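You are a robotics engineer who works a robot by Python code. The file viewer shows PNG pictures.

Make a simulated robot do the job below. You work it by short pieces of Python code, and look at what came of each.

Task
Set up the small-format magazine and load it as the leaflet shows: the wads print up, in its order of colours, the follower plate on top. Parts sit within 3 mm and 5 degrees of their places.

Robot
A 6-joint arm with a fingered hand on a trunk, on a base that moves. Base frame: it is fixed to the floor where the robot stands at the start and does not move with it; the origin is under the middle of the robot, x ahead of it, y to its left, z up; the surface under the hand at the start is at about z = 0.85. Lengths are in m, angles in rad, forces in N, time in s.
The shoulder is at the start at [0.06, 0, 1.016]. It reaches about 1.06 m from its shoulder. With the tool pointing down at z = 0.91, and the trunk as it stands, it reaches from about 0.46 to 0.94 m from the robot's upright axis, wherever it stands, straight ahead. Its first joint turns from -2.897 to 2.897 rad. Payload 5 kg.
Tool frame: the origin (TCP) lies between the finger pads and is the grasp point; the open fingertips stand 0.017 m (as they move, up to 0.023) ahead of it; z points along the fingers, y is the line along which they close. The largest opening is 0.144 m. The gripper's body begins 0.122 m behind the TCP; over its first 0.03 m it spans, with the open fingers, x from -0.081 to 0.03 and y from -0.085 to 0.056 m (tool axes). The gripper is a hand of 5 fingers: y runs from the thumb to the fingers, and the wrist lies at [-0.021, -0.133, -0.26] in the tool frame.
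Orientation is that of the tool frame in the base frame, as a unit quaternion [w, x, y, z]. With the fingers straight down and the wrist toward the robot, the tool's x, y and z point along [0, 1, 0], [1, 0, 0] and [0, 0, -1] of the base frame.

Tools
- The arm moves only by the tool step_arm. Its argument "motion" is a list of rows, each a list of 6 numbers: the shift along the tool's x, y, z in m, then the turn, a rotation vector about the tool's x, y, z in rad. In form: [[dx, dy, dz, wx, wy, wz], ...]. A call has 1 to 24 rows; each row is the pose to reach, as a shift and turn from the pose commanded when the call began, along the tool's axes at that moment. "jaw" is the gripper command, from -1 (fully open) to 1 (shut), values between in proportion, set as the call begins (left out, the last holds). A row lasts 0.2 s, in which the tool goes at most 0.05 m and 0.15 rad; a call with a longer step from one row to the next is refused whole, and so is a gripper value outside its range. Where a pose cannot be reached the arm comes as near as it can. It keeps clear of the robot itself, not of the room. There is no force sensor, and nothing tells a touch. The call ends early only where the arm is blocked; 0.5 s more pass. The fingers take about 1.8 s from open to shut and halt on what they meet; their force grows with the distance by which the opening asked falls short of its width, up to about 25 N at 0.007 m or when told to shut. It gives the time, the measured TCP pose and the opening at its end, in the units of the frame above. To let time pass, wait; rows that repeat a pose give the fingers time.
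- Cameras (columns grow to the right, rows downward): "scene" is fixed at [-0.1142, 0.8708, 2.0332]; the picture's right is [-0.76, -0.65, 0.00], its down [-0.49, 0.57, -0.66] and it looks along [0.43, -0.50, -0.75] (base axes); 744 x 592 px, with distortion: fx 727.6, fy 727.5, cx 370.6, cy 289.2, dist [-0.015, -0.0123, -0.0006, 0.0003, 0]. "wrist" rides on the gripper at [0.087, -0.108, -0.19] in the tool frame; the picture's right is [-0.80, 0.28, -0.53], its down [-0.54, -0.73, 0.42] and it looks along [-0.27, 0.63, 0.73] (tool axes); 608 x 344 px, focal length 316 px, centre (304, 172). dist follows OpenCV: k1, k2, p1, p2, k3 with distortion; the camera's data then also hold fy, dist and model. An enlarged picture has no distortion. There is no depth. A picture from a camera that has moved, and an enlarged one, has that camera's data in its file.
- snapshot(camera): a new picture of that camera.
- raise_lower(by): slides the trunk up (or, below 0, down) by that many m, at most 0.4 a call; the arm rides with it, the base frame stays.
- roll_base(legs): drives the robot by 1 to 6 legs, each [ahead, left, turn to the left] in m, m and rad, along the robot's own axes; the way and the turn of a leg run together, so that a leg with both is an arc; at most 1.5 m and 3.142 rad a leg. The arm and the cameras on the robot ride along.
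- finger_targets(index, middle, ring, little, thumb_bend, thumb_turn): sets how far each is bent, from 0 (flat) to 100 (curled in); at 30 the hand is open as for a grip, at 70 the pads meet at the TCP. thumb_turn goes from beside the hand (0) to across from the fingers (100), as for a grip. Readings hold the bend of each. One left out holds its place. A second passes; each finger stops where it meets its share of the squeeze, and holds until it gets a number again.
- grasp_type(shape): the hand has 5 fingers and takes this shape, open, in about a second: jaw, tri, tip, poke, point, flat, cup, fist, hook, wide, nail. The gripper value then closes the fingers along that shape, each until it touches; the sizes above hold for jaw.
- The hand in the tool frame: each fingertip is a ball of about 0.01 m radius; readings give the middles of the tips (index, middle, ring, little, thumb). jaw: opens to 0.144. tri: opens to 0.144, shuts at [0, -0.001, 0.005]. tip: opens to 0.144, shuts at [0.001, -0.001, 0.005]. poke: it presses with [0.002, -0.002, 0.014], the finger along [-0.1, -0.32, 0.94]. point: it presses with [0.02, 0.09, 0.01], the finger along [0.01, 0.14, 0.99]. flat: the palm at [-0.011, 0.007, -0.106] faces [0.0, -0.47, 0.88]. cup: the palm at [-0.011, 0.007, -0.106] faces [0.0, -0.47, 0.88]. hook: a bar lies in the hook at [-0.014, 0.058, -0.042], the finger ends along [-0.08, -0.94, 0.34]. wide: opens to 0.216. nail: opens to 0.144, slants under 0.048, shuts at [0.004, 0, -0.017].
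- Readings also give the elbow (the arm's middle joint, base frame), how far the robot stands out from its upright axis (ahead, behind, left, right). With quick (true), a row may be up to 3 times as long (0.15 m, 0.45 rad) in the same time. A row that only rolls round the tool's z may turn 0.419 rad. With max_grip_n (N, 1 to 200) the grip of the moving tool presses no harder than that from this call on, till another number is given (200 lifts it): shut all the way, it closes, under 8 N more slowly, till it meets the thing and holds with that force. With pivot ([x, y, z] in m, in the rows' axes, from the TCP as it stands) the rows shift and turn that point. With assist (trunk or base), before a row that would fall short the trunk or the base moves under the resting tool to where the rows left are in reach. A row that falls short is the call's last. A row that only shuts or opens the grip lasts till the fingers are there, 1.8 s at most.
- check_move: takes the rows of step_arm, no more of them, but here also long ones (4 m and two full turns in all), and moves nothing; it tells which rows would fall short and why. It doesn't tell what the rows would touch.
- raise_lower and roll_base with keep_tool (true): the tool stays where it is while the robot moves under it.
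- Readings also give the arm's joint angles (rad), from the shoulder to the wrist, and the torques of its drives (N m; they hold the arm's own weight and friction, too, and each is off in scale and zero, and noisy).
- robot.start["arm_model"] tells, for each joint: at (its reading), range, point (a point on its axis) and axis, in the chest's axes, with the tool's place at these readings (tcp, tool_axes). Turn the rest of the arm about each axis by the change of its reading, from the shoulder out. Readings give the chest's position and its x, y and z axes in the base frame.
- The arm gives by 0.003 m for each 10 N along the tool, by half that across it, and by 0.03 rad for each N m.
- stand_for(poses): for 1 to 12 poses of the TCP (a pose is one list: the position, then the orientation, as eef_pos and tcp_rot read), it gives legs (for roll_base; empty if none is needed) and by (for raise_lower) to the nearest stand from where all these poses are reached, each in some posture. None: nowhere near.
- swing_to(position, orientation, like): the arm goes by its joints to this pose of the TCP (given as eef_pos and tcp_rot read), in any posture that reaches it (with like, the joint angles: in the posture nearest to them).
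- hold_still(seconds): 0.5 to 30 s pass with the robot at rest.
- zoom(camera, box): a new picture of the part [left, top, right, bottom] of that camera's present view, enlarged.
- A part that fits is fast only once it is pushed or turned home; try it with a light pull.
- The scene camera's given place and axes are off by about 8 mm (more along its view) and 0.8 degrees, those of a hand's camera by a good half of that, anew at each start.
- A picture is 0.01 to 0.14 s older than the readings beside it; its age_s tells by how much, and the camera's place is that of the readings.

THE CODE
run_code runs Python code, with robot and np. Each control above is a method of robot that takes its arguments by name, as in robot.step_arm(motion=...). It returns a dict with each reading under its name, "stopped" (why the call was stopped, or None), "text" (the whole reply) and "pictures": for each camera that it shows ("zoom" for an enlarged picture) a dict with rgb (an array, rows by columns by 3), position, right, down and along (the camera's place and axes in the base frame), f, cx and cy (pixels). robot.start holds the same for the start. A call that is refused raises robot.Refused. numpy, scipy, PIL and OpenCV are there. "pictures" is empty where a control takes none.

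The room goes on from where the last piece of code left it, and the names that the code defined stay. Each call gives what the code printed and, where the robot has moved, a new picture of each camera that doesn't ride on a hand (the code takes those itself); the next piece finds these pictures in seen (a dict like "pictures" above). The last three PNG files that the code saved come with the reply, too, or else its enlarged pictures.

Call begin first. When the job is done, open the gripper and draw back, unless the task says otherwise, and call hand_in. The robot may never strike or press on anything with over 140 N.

Request:
begin()

```text
The code runs in /workdir/runs/start0.
clock: 0.0
eef_pos: [0.4062, -0.2074, 1.1432]
tcp_rot: [-0.001, 0.707, 0.707, 0.0]
opening: 0.1436
shape: jaw
bend: [30.0, 30.0, 30.0, 30.0, 30.0, 97.0]
fingertips: [[0.0083, 0.0807, 0.0056], [-0.0164, 0.0817, 0.0058], [-0.0385, 0.0824, 0.0002], [-0.0609, 0.0798, -0.0257], [0.0001, -0.0831, 0.0032]]
joint angles: [0.822, -0.389, 0.0, 1.946, 0.113, 1.372, -1.314]
joint torques: [0.16, -9.88, 1.04, -17.52, 1.94, -0.55, -0.01]
elbow: [-0.0072, 0.071, 1.3592]
trunk travel left (down, up): [-0.425, 0.165]
robot x, y, heading: [-0.0002, 0.0014, 0.0]
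stands out: [0.513, 0.319, 0.319, 0.319]
chest position: [-0.0003, 0.0018, 1.0163]
chest axes: [[1.0, 0.0, -0.0001], [0.0, 1.0, -0.0001], [0.0001, 0.0001, 1.0]]
at 0 s; pictures: scene
```

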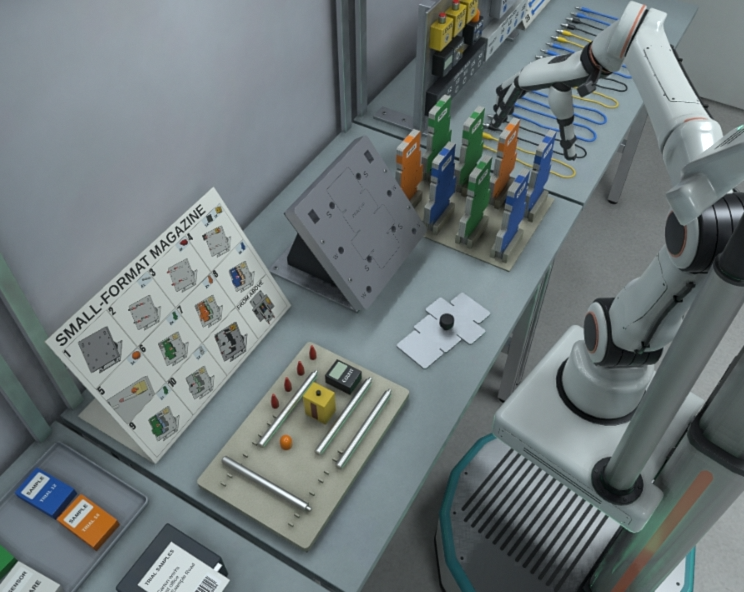

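```python
from PIL import Image
import os
print(robot.start.keys())
print(robot.start['arm_model'])
def save(p,name):
    Image.fromarray(p['rgb']).save(name)
r=robot.zoom(camera='scene',box=[40,180,300,470]); save(r['pictures']['zoom'],'a.png'); print(r['text'])
r=robot.zoom(camera='scene',box=[260,80,570,320]); save(r['pictures']['zoom'],'b.png')
r=robot.zoom(camera='scene',box=[190,280,500,560]); save(r['pictures']['zoom'],'c.png')
```

```text
dict_keys(['stopped', 'text', 'clock', 'eef_pos', 'tcp_rot', 'opening', 'shape', 'bend', 'fingertips', 'joint angles', 'joint torques', 'elbow', 'trunk travel left (down, up)', 'robot x, y, heading', 'stands out', 'chest position', 'chest axes', 'pictures', 'arm_model'])
{'at': [0.82222, -0.38886, 0.0, 1.94552, 0.11275, 1.37183, -1.31336], 'range': [[-2.86234, 2.86234], [-1.46608, 2.05949], [0.0, 0.0], [0.03491, 2.56563], [-2.86234, 2.86234], [-2.86234, 2.86234], [-3.00197, 3.00197]], 'point': [[0.0599, 0.0, -0.1714], [0.0599, -0.0001, 0.0002], [0.0325, 0.0294, 0.0984], [-0.0068, 0.0717, 0.3424], [0.0822, -0.0241, 0.3834], [0.2721, -0.2285, 0.3873], [0.3142, -0.2285, 0.3314]], 'axis': [[0.0001, 0.0001, -1.0], [0.7326, 0.6806, 0.0001], [0.0, 0.0, 0.0], [0.7326, 0.6806, 0.0001], [0.6806, -0.7326, 0.0141], [0.9698, 0.2202, 0.1046], [0.6019, -0.0001, -0.7986]], 'slides': [False, False, False, False, False, False, False], 'tcp': [0.4054, -0.2072, 0.1272], 'tool_axes': [[0.0002, 1.0, 0.0001], [1.0, -0.0002, 0.0001], [0.0001, 0.0001, -1.0]]}
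2.02 times; it has an f, cx and cy of its own
at 0 s; pictures: a.png, b.png, c.png
```

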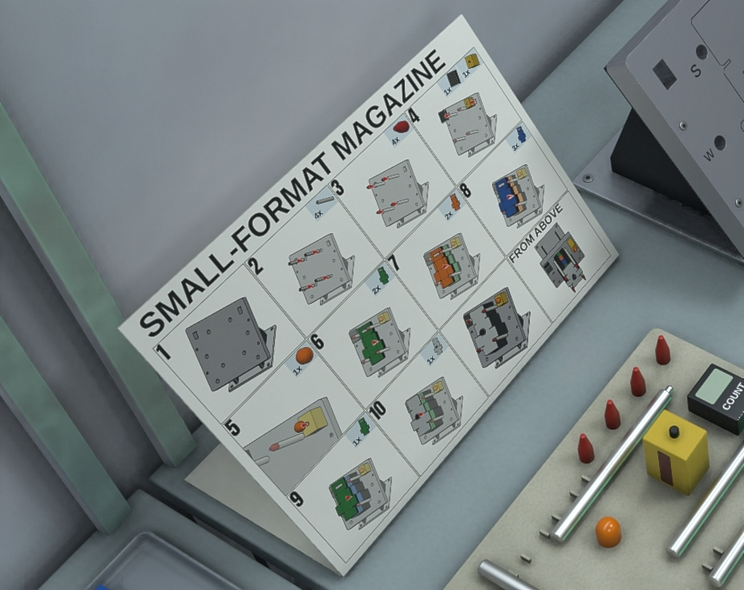

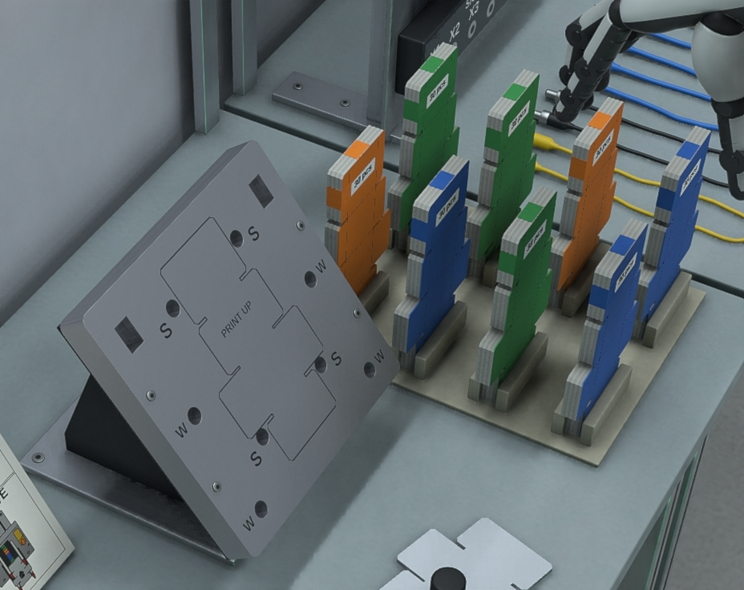

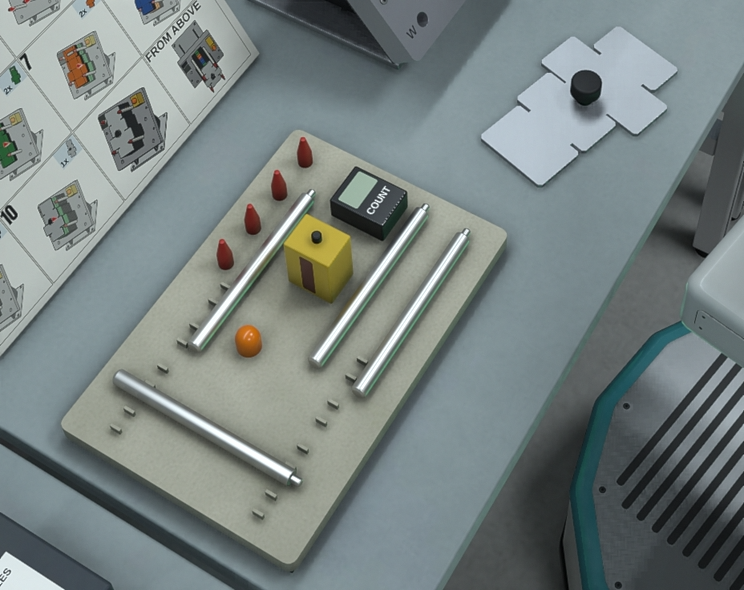

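```python
r=robot.zoom(camera='scene',box=[70,280,190,400]); save(r['pictures']['zoom'],'a.png'); print(r['text'])
r=robot.zoom(camera='scene',box=[160,200,290,340]); save(r['pictures']['zoom'],'b.png')
r=robot.snapshot(camera='wrist'); save(r['pictures']['wrist'],'c.png'); print({k:v for k,v in r['pictures']['wrist'].items() if k!='rgb'})
print({k:v for k,v in robot.start['pictures']['scene'].items() if k!='rgb'})
```

```text
4.90 times; it has an f, cx and cy of its own
{'position': array([ 0.2978, -0.1204,  1.3327]), 'right': array([ 0.2818, -0.7967,  0.5346]), 'down': array([-0.726 , -0.5414, -0.4241]), 'along': array([ 0.6273, -0.2687, -0.731 ]), 'f': 316.4, 'cx': 304.0, 'cy': 172.0, 'age_s': 0.022}
{'position': array([-0.1142,  0.8708,  2.0332]), 'right': array([-0.7561, -0.6545,  0.    ]), 'down': array([-0.4911,  0.5674, -0.6609]), 'along': array([ 0.4325, -0.4997, -0.7504]), 'f': 727.6, 'cx': 370.6, 'cy': 289.2, 'fy': 727.5, 'dist': array([-0.015 , -0.0123, -0.0006,  0.0003,  0.    ]), 'model': 'radial', 'age_s': 0.041}
at 0 s; pictures: a.png, b.png, c.png
```

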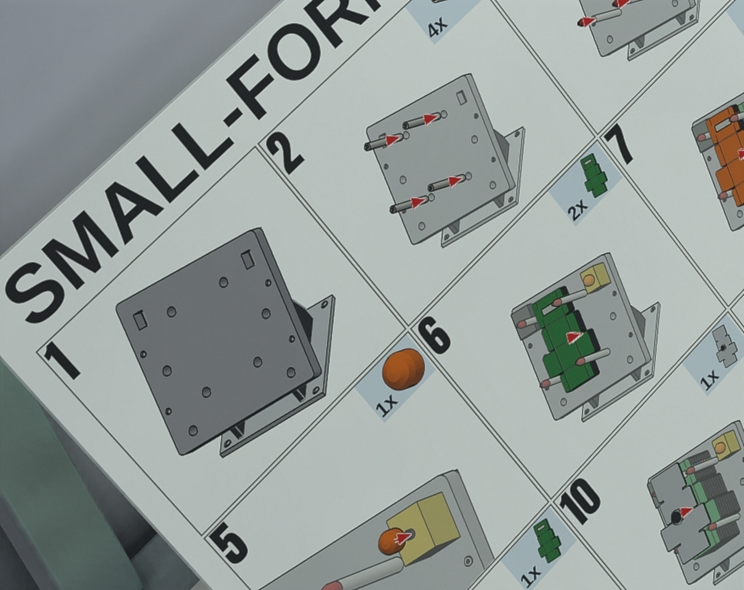

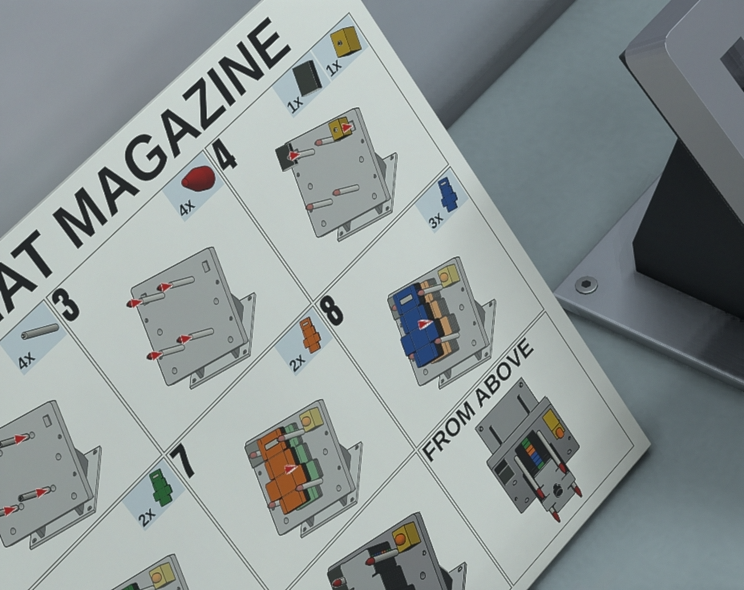

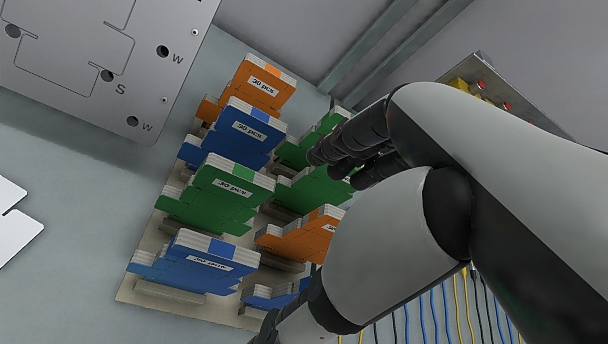

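```python
import cv2, time
from scipy.spatial.transform import Rotation as Rot
from scipy.optimize import least_squares
np.set_printoptions(precision=4,suppress=True,linewidth=150)
def cam(p): return {k:v for k,v in p.items() if k!='rgb'}
def ray(p,u,v):
    x=(u-p['cx'])/p['f']; y=(v-p['cy'])/p.get('fy',p['f'])
    if 'dist' in p and p['dist'] is not None:
        q=cv2.undistortPoints(np.array([[[x,y]]],float),np.eye(3),np.array(p['dist'],float))[0,0]; x,y=q
    d=np.array(p['along'])+x*np.array(p['right'])+y*np.array(p['down'])
    return np.array(p['position']),d/np.linalg.norm(d)
def proj(p,X):
    X=np.atleast_2d(X)-np.array(p['position'])
    z=X@p['along']; x=X@p['right']/z; y=X@p['down']/z
    if 'dist' in p and p['dist'] is not None:
        k1,k2,p1,p2,k3=p['dist']; r2=x*x+y*y; g=1+k1*r2+k2*r2**2+k3*r2**3
        x,y=x*g+2*p1*x*y+p2*(r2+2*x*x), y*g+p1*(r2+2*y*y)+2*p2*x*y
    return np.stack([p['cx']+p['f']*x,p['cy']+p.get('fy',p['f'])*y],-1)
def onz(p,u,v,z):
    o,d=ray(p,u,v); return o+d*(z-o[2])/d[2]
def onplane(p,u,v,P0,n):
    o,d=ray(p,u,v); return o+d*((P0-o)@n)/(d@n)
S0=robot.start['pictures']['scene']
for nm,(u,v) in dict(BL=(155,464),BR=(291,307)).items(): print(nm,onz(S0,u,v,0.85))
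tiles=[]
for y0 in range(180,470,90):
    for x0 in range(40,300,112):
        z=robot.zoom(camera='scene',box=[x0,y0,x0+124,y0+99])['pictures']['zoom']; tiles.append(z)
print(cam(tiles[0]),tiles[0]['rgb'].shape)
src=np.float32([(45,341),(214,188),(291,307),(155,464)])
W,H=2400,1700
Hm=cv2.getPerspectiveTransform(np.float32([(0,0),(W,0),(W,H),(0,H)]),src)
uu,vv=np.meshgrid(np.arange(W),np.arange(H))
q=cv2.perspectiveTransform(np.stack([uu,vv],-1).astype(np.float32),Hm)
x=(q[...,0]-S0['cx'])/S0['f']; y=(q[...,1]-S0['cy'])/S0['f']
D=S0['along']+x[...,None]*S0['right']+y[...,None]*S0['down']
out=np.zeros((H,W,3),np.uint8)
for z in tiles:
    pp=proj(z,D.reshape(-1,3)+z['position']).reshape(H,W,2).astype(np.float32)
    m=(pp[...,0]>2)&(pp[...,0]<z['rgb'].shape[1]-3)&(pp[...,1]>2)&(pp[...,1]<z['rgb'].shape[0]-3)
    w=cv2.remap(z['rgb'],pp[...,0],pp[...,1],cv2.INTER_CUBIC); out[m]=w[m]
Image.fromarray(out[:900,:1250]).save('a.png');Image.fromarray(out[:900,1150:]).save('b.png');Image.fromarray(out[650:,:]).resize((1600,700)).save('c.png')
leaf=out
```

```text
BL [0.5866 0.6518 0.85  ]
BR [0.6625 0.2315 0.85  ]
{'position': array([-0.1142,  0.8708,  2.0332]), 'right': array([-0.7561, -0.6545,  0.    ]), 'down': array([-0.4911,  0.5674, -0.6609]), 'along': array([ 0.4325, -0.4997, -0.7504]), 'f': 4317.9, 'cx': 1971.0, 'cy': 649.9, 'age_s': 0.041} (590, 744, 3)
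at 0 s; pictures: a.png, b.png, c.png
```

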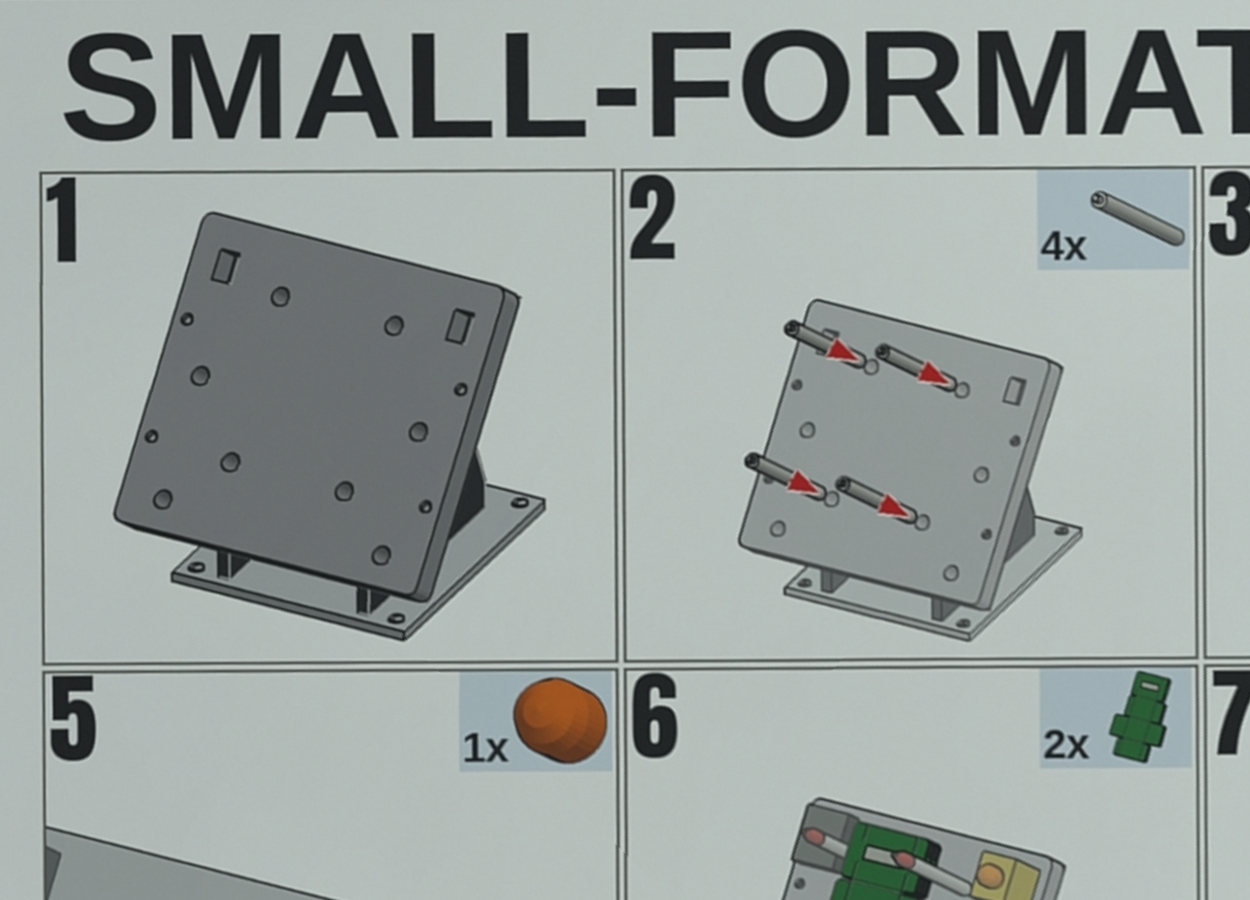

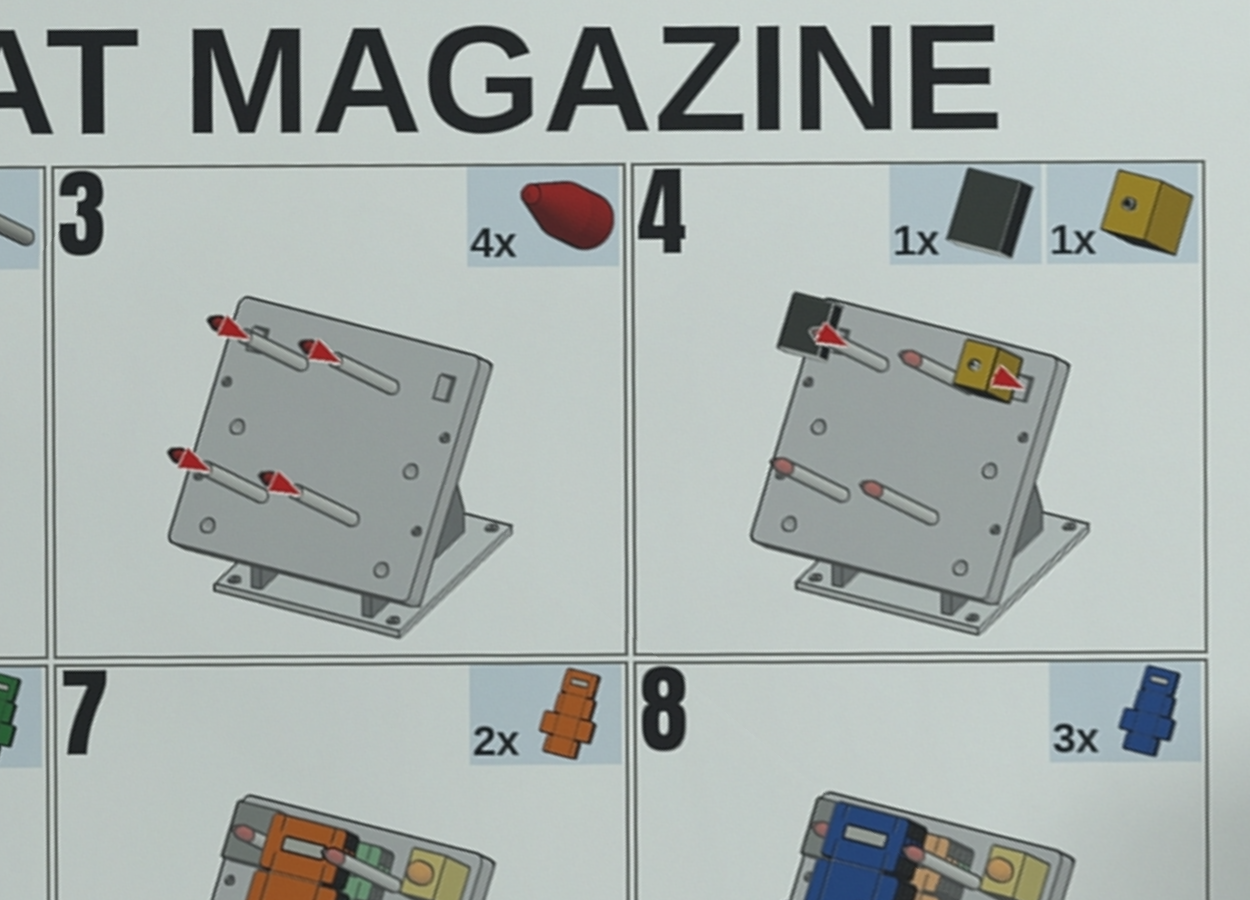

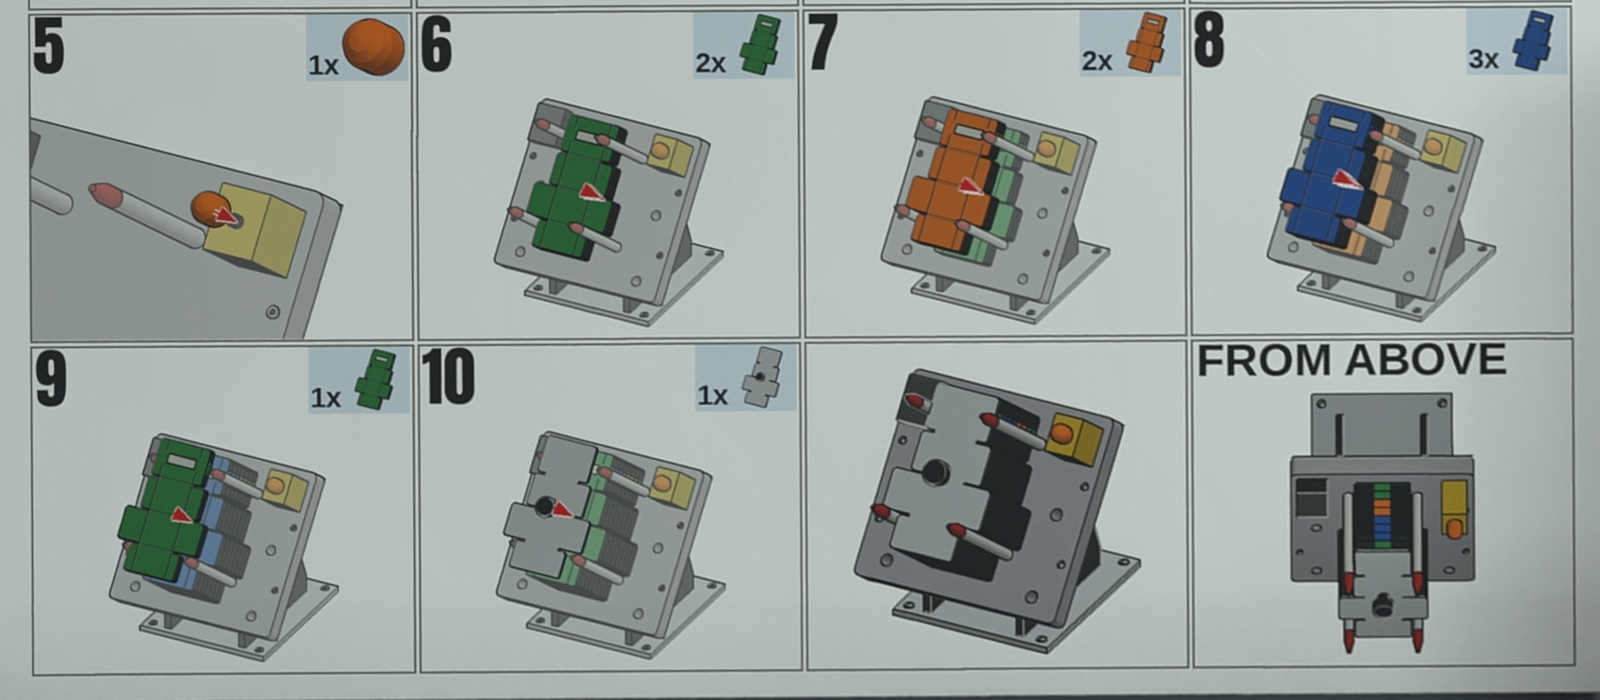

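```python
Image.fromarray(leaf[1150:1680,1200:2400]).resize((1600,707),Image.LANCZOS).save('a.png')
r=robot.zoom(camera='scene',box=[260,335,400,460]); save(r['pictures']['zoom'],'b.png')
r=robot.zoom(camera='scene',box=[200,410,350,550]); save(r['pictures']['zoom'],'c.png')
```

```text
at 0 s; pictures: a.png, b.png, c.png
```

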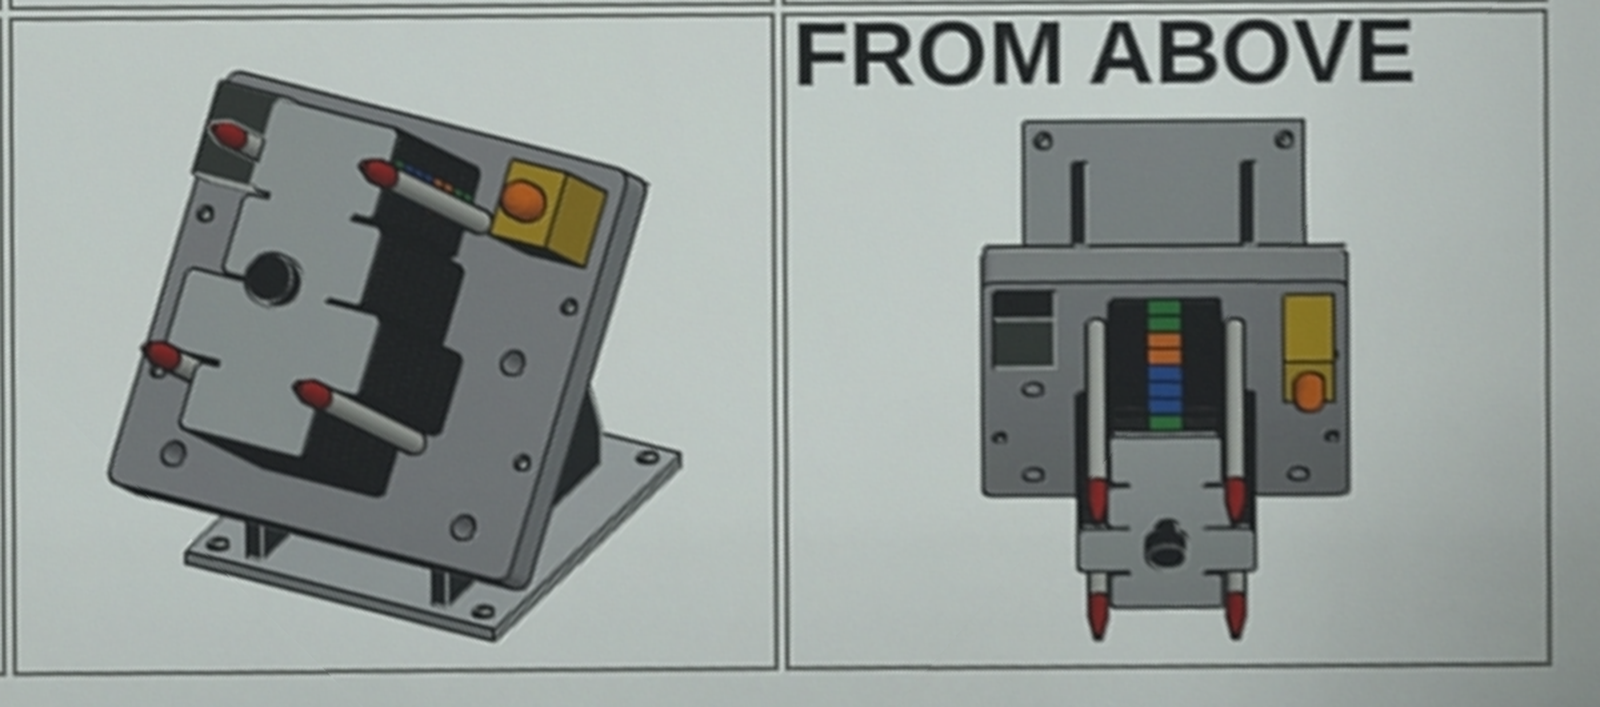

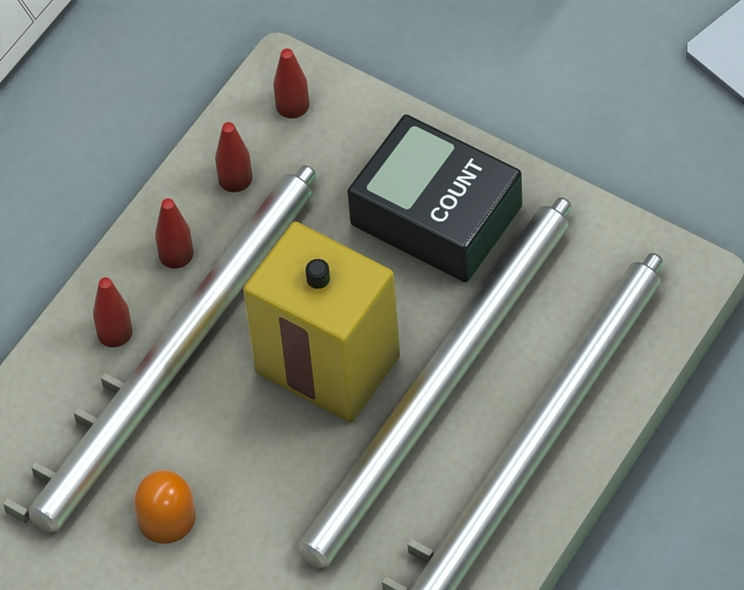

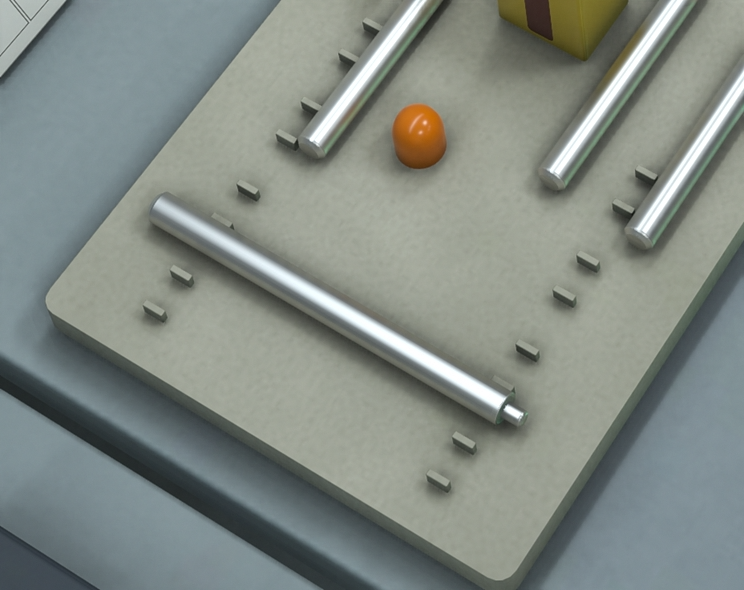

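```python
AM=robot.start['arm_model']
def q2R(q): return Rot.from_quat([q[1],q[2],q[3],q[0]]).as_matrix()
def R2q(R):
    q=Rot.from_matrix(R).as_quat(); return [float(q[3]),float(q[0]),float(q[1]),float(q[2])]
def rv(v): return Rot.from_rotvec(v).as_matrix()
def unit(v): v=np.array(v,float); return v/np.linalg.norm(v)
JI=[0,1,3,4,5,6]
def fk(q,full=False):
    R=np.eye(3); t=np.zeros(3); pts=[]
    for i in range(7):
        a=np.array(AM['axis'][i]); p=np.array(AM['point'][i])
        pts.append(R@p+t)
        if i==2: continue
        Ri=rv(unit(a)*(q[i]-AM['at'][i])); ti=p-Ri@p
        t=R@ti+t; R=R@Ri
    P=R@np.array(AM['tcp'])+t; RR=R@np.array(AM['tool_axes']).T
    return (P,RR,np.array(pts)) if full else (P,RR)
ST=dict(robot.start)
print(fk(ST['joint angles'],True))
W0=r=robot.snapshot(camera='wrist')['pictures']['wrist']
def tri(obs):
    A=np.zeros((3,3));b=np.zeros(3); rs=[ray(p,u,v) for p,u,v in obs]
    for o,d in rs:
        M=np.eye(3)-np.outer(d,d);A+=M;b+=M@o
    X=np.linalg.solve(A,b)
    return X,[round(float(np.linalg.norm(np.cross(X-o,d)))*1000,2) for o,d in rs]
def sc(u,v): return (260+u*310/744,80+v*310/744-2.9)
zb=robot.zoom(camera='scene',box=[260,80,570,320])['pictures']['zoom']
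for nm,a,b in [('S_lr',(321,364),(107,76)),('W_r',(310,279),(163,51)),('W_lr',(370,369),(132,121)),('S_ll',(263,436),(13,31))]:
    print(nm,tri([(zb,*a),(W0,*b)]))
for nm,(u,v) in dict(trayA=(311,341),trayB=(410,391),trayC=(305,549),trayD=(197,483),fol=(446,328)).items(): print(nm,onz(S0,u,v,0.865))
```

```text
(array([ 0.4054, -0.207 ,  0.127 ]), array([[-0.0006,  1.    ,  0.    ],
       [ 1.    ,  0.0006,  0.0003],
       [ 0.0003,  0.    , -1.    ]]), array([[ 0.0599,  0.    , -0.1714],
       [ 0.0599, -0.0001,  0.0002],
       [ 0.0325,  0.0294,  0.0984],
       [-0.0068,  0.0717,  0.3424],
       [ 0.0822, -0.0241,  0.3833],
       [ 0.2721, -0.2284,  0.3871],
       [ 0.3142, -0.2284,  0.3312]]))
S_lr (array([0.551 , 0.0237, 0.9916]), [6.53, 6.53])
W_r (array([ 0.5945, -0.012 ,  1.0367]), [7.89, 7.89])
W_lr (array([ 0.5328, -0.0225,  0.9647]), [5.75, 5.75])
S_ll (array([0.5359, 0.1172, 0.9876]), [5.94, 5.94])
trayA [0.5589 0.2766 0.865 ]
trayB [0.3331 0.2392 0.865 ]
trayC [0.2704 0.59   0.865 ]
trayD [0.4935 0.6294 0.865 ]
fol [0.3734 0.0719 0.865 ]
at 0 s; pictures: 023_zoom.png
```

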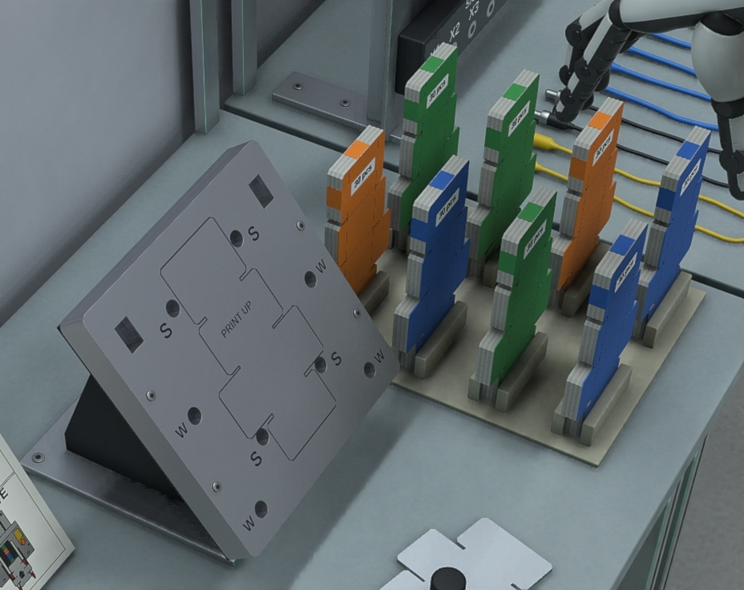

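```python
LO=np.array([AM['range'][i][0] for i in JI]); HI=np.array([AM['range'][i][1] for i in JI])
AX=[unit(AM['axis'][i]) for i in JI]; PT=[np.array(AM['point'][i]) for i in JI]; AT=np.array([AM['at'][i] for i in JI])
KK=[np.array([[0,-a[2],a[1]],[a[2],0,-a[0]],[-a[1],a[0],0]]) for a in AX]; KK2=[k@k for k in KK]
T0=np.array(AM['tcp']); R0=np.array(AM['tool_axes']).T; R0=Rot.from_matrix(R0).as_matrix()
def fk6(q):
    R=np.eye(3); t=np.zeros(3); ps=[];as_=[]
    for i in range(6):
        ps.append(R@PT[i]+t); as_.append(R@AX[i]); d=q[i]-AT[i]
        Ri=np.eye(3)+np.sin(d)*KK[i]+(1-np.cos(d))*KK2[i]
        t=R@(PT[i]-Ri@PT[i])+t; R=R@Ri
    P=R@T0+t; ps=np.array(ps); as_=np.array(as_)
    J=np.vstack([np.cross(as_,P-ps).T,as_.T])
    return P,R@R0,J,ps
def logR(R): return cv2.Rodrigues(R)[0].ravel()
def ik6(P,R,q0,n=60):
    q=np.array(q0,float)
    for k in range(n):
        p,r,J,ps=fk6(q); e=np.r_[P-p,0.3*logR(R@r.T)]
        if np.linalg.norm(e)<1e-5: break
        J=J.copy();J[3:]*=0.3
        dq=J.T@np.linalg.solve(J@J.T+1e-5*np.eye(6),e); m=np.abs(dq).max()
        if m>0.4: dq*=0.4/m
        q=np.clip(q+dq,LO,HI)
    return q,np.linalg.norm(e),np.linalg.svd(J)[1][-1]
def tochest(P,R,base):
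    x,y,h,z=base; Rb=rv([0,0,h]); return Rb.T@(np.array(P)-[x,y,z]),Rb.T@R
rng=np.random.default_rng(0)
def ikall(P,R,base,N=14):
    p,r=tochest(P,R,base); sols=[]
    for k in range(N):
        q0=rng.uniform(LO,HI); q0[0]=-np.arctan2(p[1],p[0]); q0[1]=0.3;q0[2]=1.4
        q,e,s=ik6(p,r,q0)
        if e<1e-4 and not any(np.abs(q-x[0]).max()<0.02 for x in sols): sols.append((q,s))
    return sols
def frame(x=None,y=None,z=None):
    if x is None: z=unit(z); y=unit(y-(np.dot(y,z))*z); x=np.cross(y,z)
    elif y is None: x=unit(x); z=unit(z-(np.dot(z,x))*x); y=np.cross(z,x)
    else: y=unit(y); x=unit(x-(np.dot(x,y))*y); z=np.cross(x,y)
    return np.stack([x,y,z],1)
yaw=np.radians(10); a=np.radians(50)
F=np.array([np.cos(yaw),np.sin(yaw),0]); L=np.array([-np.sin(yaw),np.cos(yaw),0]); Z=np.array([0,0,1.])
U=-L; V=F*np.cos(a)+Z*np.sin(a); N=np.cross(U,V)
Hl=np.array([0.543,0.07,0.99]); Hu=Hl+0.135*V
tests={'rodpick x=+L':([0.42,0.36,0.875],frame(x=L,z=-Z)),'rodpick x=F':([0.39,0.56,0.875],frame(x=F,z=-Z)),
 'wadpick':([0.38,-0.2,1.05],frame(y=F,z=-Z)),'wadplace':(Hu+0.05*N,frame(y=-N,z=-V)),'cap':(Hl+0.2*N,frame(y=V,z=-N)),'capU':(Hu+0.2*N,frame(y=V,z=-N))}
for ang in (-90,-45,0,45,90):
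    zz=-V*np.cos(np.radians(ang))+U*np.sin(np.radians(ang))
    tests['rod lo %d'%ang]=(Hl+0.12*N,frame(x=-N,z=zz)); tests['rod up %d'%ang]=(Hu+0.12*N,frame(x=-N,z=zz))
for base in [(-0.2,0.05,0.17,1.016),(-0.2,0.05,0.17,1.16)]:
    print(base)
    for k,(P,R) in tests.items():
        print(' ',k,[(np.round(q,2).tolist(),round(s,3)) for q,s in ikall(P,R,base)])
```

```text
(-0.2, 0.05, 0.17, 1.016)
  rodpick x=+L [([-0.36, 0.31, 1.88, -0.69, 0.46, 0.71], np.float64(0.118)), ([-0.36, 0.31, 1.88, 2.68, -0.46, -2.19], np.float64(0.12))]
  rodpick x=F []
  wadpick [([0.83, 0.14, 1.65, 0.26, 1.13, -1.38], np.float64(0.182)), ([0.83, 0.14, 1.65, -2.26, -1.13, 2.38], np.float64(0.177))]
  wadplace []
  cap [([0.5, -0.41, 2.5, -0.68, -0.78, 0.93], np.float64(0.112)), ([0.5, -0.41, 2.5, 2.06, 0.78, -2.61], np.float64(0.112))]
  capU [([0.38, -0.27, 2.13, -0.91, -0.52, 1.11], np.float64(0.097)), ([0.38, -0.27, 2.13, 1.97, 0.52, -2.3], np.float64(0.097))]
  rod lo -90 []
  rod up -90 []
  rod lo -45 []
  rod up -45 []
  rod lo 0 []
  rod up 0 []
  rod lo 45 [([-0.27, 0.68, 1.28, -2.21, 2.36, 0.43], np.float64(0.133)), ([-0.27, 0.68, 1.28, 2.69, -2.36, -0.96], np.float64(0.156))]
  rod up 45 []
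  rod lo 90 [([-0.31, 0.6, 1.92, 2.07, -2.39, -0.57], np.float64(0.158))]
  rod up 90 [([-0.26, 0.59, 1.59, 1.79, -2.1, -1.03], np.float64(0.172))]
(-0.2, 0.05, 0.17, 1.16)
  rodpick x=+L [([-0.36, 0.57, 1.92, -1.46, 0.25, 1.62], np.float64(0.052)), ([-0.36, 0.57, 1.92, 1.8, -0.25, -1.39], np.float64(0.052))]
  rodpick x=F []
  wadpick [([0.83, 0.26, 1.87, 0.55, 0.82, -1.56], np.float64(0.179)), ([0.83, 0.26, 1.87, -2.17, -0.82, 2.0], np.float64(0.175))]
  wadplace []
  cap []
  capU [([0.38, -0.09, 2.35, -0.38, -0.84, 0.67], np.float64(0.141)), ([0.38, -0.09, 2.35, 2.32, 0.84, -2.91], np.float64(0.141))]
  rod lo -90 []
  rod up -90 []
  rod lo -45 []
  rod up -45 []
  rod lo 0 [([-0.04, 1.03, 0.71, -1.84, 2.69, 0.11], np.float64(0.041)), ([-0.04, 1.03, 0.71, -2.7, -2.69, -0.74], np.float64(0.05))]
  rod up 0 []
  rod lo 45 [([-0.27, 0.86, 1.35, -2.07, 2.24, 0.75], np.float64(0.143)), ([-0.27, 0.86, 1.35, 2.67, -2.24, -0.78], np.float64(0.163))]
  rod up 45 [([-0.24, 1.03, 0.78, 2.64, -2.36, -1.11], np.float64(0.087)), ([-0.24, 1.03, 0.78, -2.27, 2.36, 0.26], np.float64(0.078))]
  rod lo 90 [([-0.31, 0.93, 1.81, 2.26, -2.55, -0.22], np.float64(0.147))]
  rod up 90 [([-0.26, 0.84, 1.59, 1.94, -2.28, -0.7], np.float64(0.162)), ([-0.26, 0.84, 1.59, -2.86, 2.28, 0.78], np.float64(0.193))]
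at 0 s; pictures: none, as the robot has not moved
```

```python
print(ST['eef_pos'],ST['tcp_rot'],ST['joint angles'],ST['robot x, y, heading'])
def upd(r):
    global ST
    ST={**ST,**{k:v for k,v in r.items() if k!='pictures'}}
    if r.get('stopped'): print('STOPPED:',r['stopped'])
    return r
def pose(): return np.array(ST['eef_pos']),q2R(ST['tcp_rot'])
def base(): return (*ST['robot x, y, heading'],ST['chest position'][2])
def q6(): return np.array(ST['joint angles'])[JI]
def q7(q): return [float(q[0]),float(q[1]),0.0]+[float(x) for x in q[2:]]
r=upd(robot.raise_lower(by=0.12)); print(r['text'])
r=upd(robot.step_arm(motion=[[0.03,0,0,0,0,0],[0.06,0,0,0,0,0],[0.09,0,0,0,0,0]])); print(r['text'],r['pictures'].keys())
w=robot.snapshot(camera='wrist'); print(w.keys(), w['text']); w=w['pictures']['wrist']; save(w,'a.png')
P,R=pose(); print(R.T@(w['position']-P), R.T@np.stack([w['right'],w['down'],w['along']],1))
print(np.stack([W0['right'],W0['down'],W0['along']],1))
```

```text
[0.4062, -0.2074, 1.1432] [-0.001, 0.707, 0.707, 0.0] [0.822, -0.389, 0.0, 1.946, 0.113, 1.372, -1.314] [-0.0002, 0.0014, 0.0]
clock: 2.0
eef_pos: [0.4058, -0.2067, 1.2624]
tcp_rot: [-0.001, 0.707, 0.707, 0.0]
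opening: 0.1436
shape: jaw
bend: [30.0, 30.0, 30.0, 30.0, 30.0, 97.0]
fingertips: [[0.0083, 0.0807, 0.0056], [-0.0164, 0.0817, 0.0058], [-0.0385, 0.0824, 0.0002], [-0.0609, 0.0798, -0.0257], [0.0001, -0.0831, 0.0032]]
joint angles: [0.822, -0.389, 0.0, 1.946, 0.113, 1.37, -1.312]
joint torques: [-0.03, -10.27, 0.23, -17.68, 1.81, -0.47, 0.13]
elbow: [-0.0067, 0.0718, 1.4783]
trunk travel left (down, up): [-0.545, 0.045]
robot x, y, heading: [-0.0002, 0.0014, 0.0]
stands out: [0.514, 0.319, 0.319, 0.319]
chest position: [-0.0001, -0.0003, 1.1351]
chest axes: [[1.0, 0.0, -0.0001], [0.0, 1.0, -0.0001], [0.0001, 0.0001, 1.0]]
clock: 2.7
eef_pos: [0.4064, -0.1857, 1.2617]
tcp_rot: [0.001, 0.707, 0.708, -0.001]
opening: 0.1436
shape: jaw
bend: [30.0, 30.0, 30.0, 30.0, 30.0, 97.0]
fingertips: [[0.0083, 0.0807, 0.0056], [-0.0164, 0.0817, 0.0058], [-0.0385, 0.0824, 0.0002], [-0.0609, 0.0798, -0.0257], [0.0001, -0.0831, 0.0032]]
joint angles: [0.768, -0.429, 0.0, 1.979, 0.096, 1.347, -1.248]
joint torques: [0.79, -9.12, 0.61, -17.79, 1.87, -0.57, 0.02]
elbow: [-0.0205, 0.0788, 1.475]
out of reach, approached as far as the arm can: row 1 (row 1: the arm would meet the robot's body; short by 0.009 m and 0.0 rad)
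joints allow a turn about the tool's z of: [0.0, -1.396]
trunk travel left (down, up): [-0.545, 0.045]
robot x, y, heading: [-0.0002, 0.0014, 0.0]
stands out: [0.515, 0.319, 0.319, 0.319]
chest position: [-0.0002, -0.0003, 1.1351]
chest axes: [[1.0, -0.0001, 0.0], [0.0001, 1.0, -0.0001], [0.0, 0.0001, 1.0]] dict_keys([])
dict_keys(['stopped', 'text', 'taken', 'pictures']) taken
[ 0.0866 -0.1076 -0.1898] [[-0.7976 -0.5397 -0.2692]
 [ 0.2803 -0.727   0.6268]
 [-0.534   0.4245  0.7312]]
[[ 0.2818 -0.726   0.6273]
 [-0.7967 -0.5414 -0.2687]
 [ 0.5346 -0.4241 -0.731 ]]
at 3 s; pictures: scene, a.png
```

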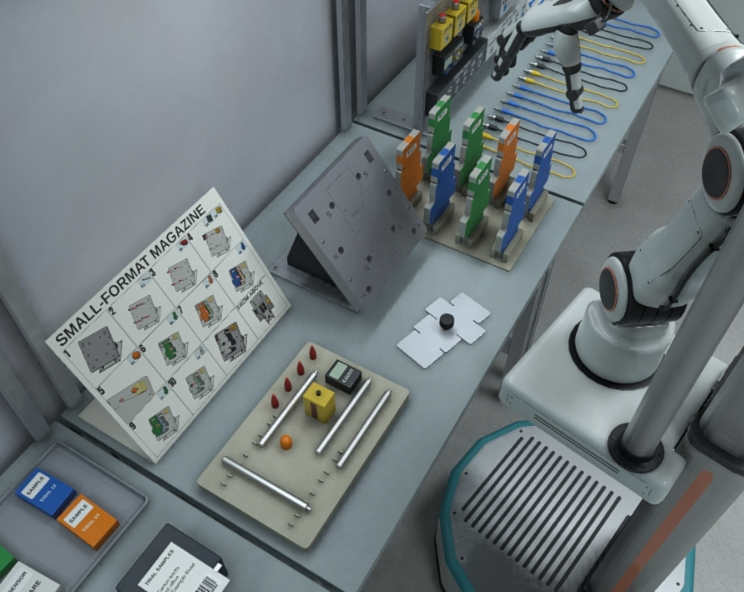

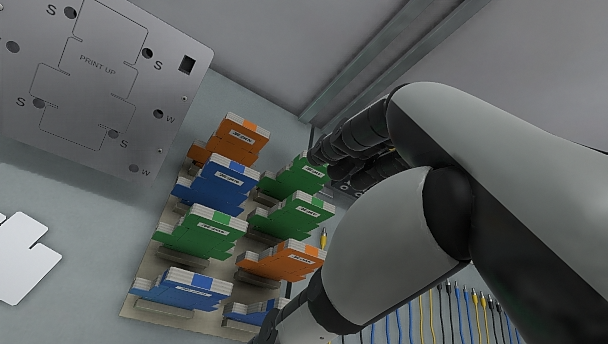

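```python
RCT=np.array([[-0.7976,-0.5397,-0.2692],[0.2803,-0.727,0.6268],[-0.534,0.4245,0.7312]]); 
_P,_R=q2R(robot.start['tcp_rot']),None
RCT=R0.T@np.stack([W0['right'],W0['down'],W0['along']],1); RCT=Rot.from_matrix(RCT).as_matrix(); PCT=np.array([0.0868,-0.1081,-0.1897])
print(RCT)
def rows_to(P0,R0_,P,R,ds=0.03,dr=0.1,nmin=1):
    dp=R0_.T@(np.array(P)-P0); w=logR(R0_.T@R)
    n=int(max(nmin,np.ceil(np.linalg.norm(dp)/ds),np.ceil(np.linalg.norm(w)/dr)))
    return [[float(x) for x in np.r_[dp*k/n,w*k/n]] for k in range(1,n+1)]
def short(r):
    return [l for l in r['text'].split('\n') if 'out of reach' in l or 'blocked' in l or 'short' in l]
def simlin(P,R,n=20,q=None,b=None,P0=None,R0_=None):
    if P0 is None: P0,R0_=pose()
    q=q6() if q is None else q; b=base() if b is None else b
    w=logR(R0_.T@R); smin=9; qs=[]
    for k in range(1,n+1):
        p,r=tochest(P0+(np.array(P)-P0)*k/n,R0_@rv(w*k/n),b)
        q2,e,s=ik6(p,r,q)
        if e>1e-3 or np.abs(q2-q).max()>0.7: return None,k/n
        q=q2; smin=min(smin,s); qs.append(q)
    return q,(round(smin,3),round(min(x[1] for x in qs),2))
def move(P,R=None,ds=0.03,dr=0.1,check=True,**kw):
    P0,R0_=pose(); R=R0_ if R is None else R
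    rows=rows_to(P0,R0_,P,R,ds,dr)
    if check:
        q,info=simlin(P,R,n=max(4,len(rows)))
        if q is None: raise Exception('IK fails at %s'%info)
    if len(rows)>24:
        m=rows[21]; r=upd(robot.step_arm(motion=rows[:22],**kw))
        if short(r) or r['stopped']: raise Exception(str(short(r))+str(r['stopped']))
        return move(P,R,ds,dr,False,**kw)
    r=upd(robot.step_arm(motion=rows,**kw))
    if short(r) or r['stopped']: raise Exception(str(short(r))+str(r['stopped']))
    return r
def err(P,R):
    p,r=pose(); return np.round((p-P)*1000,1),np.round(logR(r@R.T)*1000,1)
def camlook(C,T,up,px=(200,150)):
    # tool pose so that wrist cam at C sees T at pixel px; 'up' = world direction that is up in picture
    d=unit(np.array(T)-C); dn=-unit(up-np.dot(up,d)*d); Rv=np.stack([np.cross(dn,d),dn,d],1)
    dc=unit([(px[0]-304)/316.4,(px[1]-172)/316.4,1]); dnc=unit(np.array([0,1,0])-dc[1]*dc); Rc=np.stack([np.cross(dnc,dc),dnc,dc],1)
    Rt=Rv@Rc.T@RCT.T
    return np.array(C)-Rt@PCT,Rt
r=upd(robot.roll_base(legs=[[-0.2,0.08,0]])); print(r['text'])
```

```text
[[-0.7966 -0.5416 -0.2686]
 [ 0.282  -0.7259  0.6273]
 [-0.5347  0.4239  0.731 ]]
clock: 4.4
eef_pos: [0.2066, -0.1066, 1.261]
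tcp_rot: [0.0, 0.708, 0.707, 0.0]
opening: 0.1438
shape: jaw
bend: [30.0, 30.0, 30.0, 30.0, 30.0, 97.0]
fingertips: [[0.0083, 0.0807, 0.0056], [-0.0164, 0.0817, 0.0058], [-0.0385, 0.0824, 0.0002], [-0.0611, 0.0803, -0.027], [0.0001, -0.0831, 0.0032]]
joint angles: [0.77, -0.429, 0.0, 1.979, 0.098, 1.349, -1.251]
joint torques: [0.88, -8.78, 0.04, -17.67, 1.77, -0.6, 0.0]
elbow: [-0.2212, 0.155, 1.4743]
trunk travel left (down, up): [-0.545, 0.045]
robot x, y, heading: [-0.2005, 0.0816, -0.001]
stands out: [0.516, 0.319, 0.319, 0.319]
chest position: [-0.2005, 0.0795, 1.1353]
chest axes: [[1.0, 0.0, -0.0005], [0.0, 1.0, 0.0001], [0.0005, -0.0001, 1.0]]
at 4 s; pictures: scene
```

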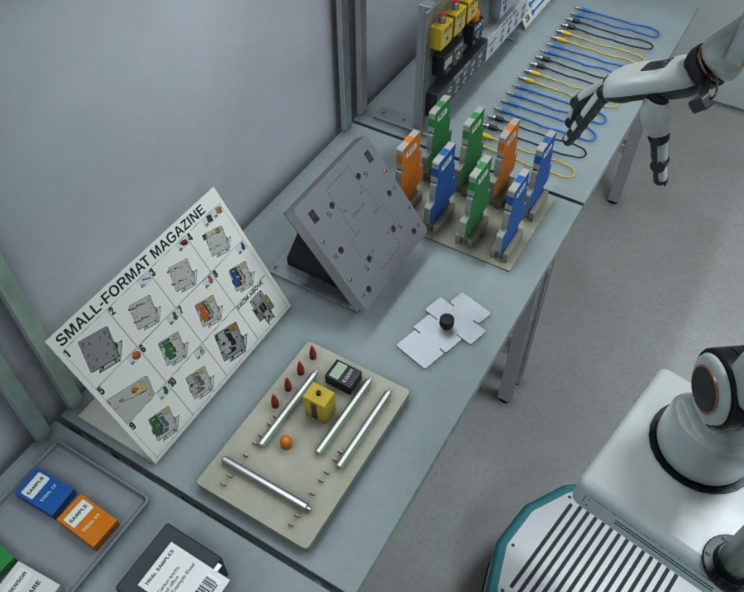

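```python
def hires(camera,box=None,s=3):
    Wd,Hd=(608,344) if camera=='wrist' else (744,592)
    if box is None: box=[0,0,Wd,Hd]
    box=[int(max(0,box[0])),int(max(0,box[1])),int(min(Wd,np.ceil(box[2]))),int(min(Hd,np.ceil(box[3])))]
    f0,cx0,cy0=(316.4,304.,172.) if camera=='wrist' else (727.6,370.6,289.2)
    tw,th=int(Wd/s),int(Hd/s); ov=3 if camera=='wrist' else 6
    def starts(a,b,t,M):
        if b-a<=t: return [int(np.clip((a+b-t)//2,0,M-t))]
        n=int(np.ceil((b-a-ov)/(t-ov))); return [int(round(x)) for x in np.linspace(a,b-t,n)]
    ow,oh=int((box[2]-box[0])*s),int((box[3]-box[1])*s)
    o=dict(f=f0*s,cx=(cx0-box[0])*s,cy=(cy0-box[1])*s); img=np.zeros((oh,ow,3),np.uint8)
    for y0 in starts(box[1],box[3],th,Hd):
        for x0 in starts(box[0],box[2],tw,Wd):
            z=robot.zoom(camera=camera,box=[x0,y0,x0+tw,y0+th])['pictures']['zoom']
            k=z['f']/o['f']; M=np.array([[k,0,z['cx']-k*o['cx']+0.5*k-0.5],[0,k,z['cy']-k*o['cy']+0.5*k-0.5]])
            w=cv2.warpAffine(z['rgb'],M,(ow,oh),flags=cv2.INTER_CUBIC|cv2.WARP_INVERSE_MAP,borderMode=cv2.BORDER_REPLICATE)
            m=cv2.warpAffine(np.full(z['rgb'].shape[:2],255,np.uint8),M,(ow,oh),flags=cv2.INTER_LINEAR|cv2.WARP_INVERSE_MAP)>250
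            img[m]=w[m]
    o['cx']-=0.5;o['cy']-=0.5   # pixel-centre convention
    for k in ('position','right','down','along'): o[k]=np.array(z[k])
    o['rgb']=img; o['cam']=camera; o['P'],o['R']=pose(); o['q']=q6(); o['base']=base()
    return o
VIEWS=[]
PC=np.array([0.585,0.075,1.04])
move([0.33,-0.05,1.25])
P,R=camlook(np.array([0.30,0.05,1.33]),PC,unit(V+0.5*U),px=(190,150)); print(P,R,simlin(P,R))
```

```text
[0.3906 0.0128 1.1164] [[ 0.5754  0.7571  0.3095]
 [ 0.6106 -0.6494  0.4532]
 [ 0.5441 -0.0718 -0.8359]] (array([ 0.3226, -0.178 ,  2.2392,  0.4558,  0.4334,  0.0377]), (np.float64(0.09), np.float64(-0.22)))
at 6 s; pictures: scene
```

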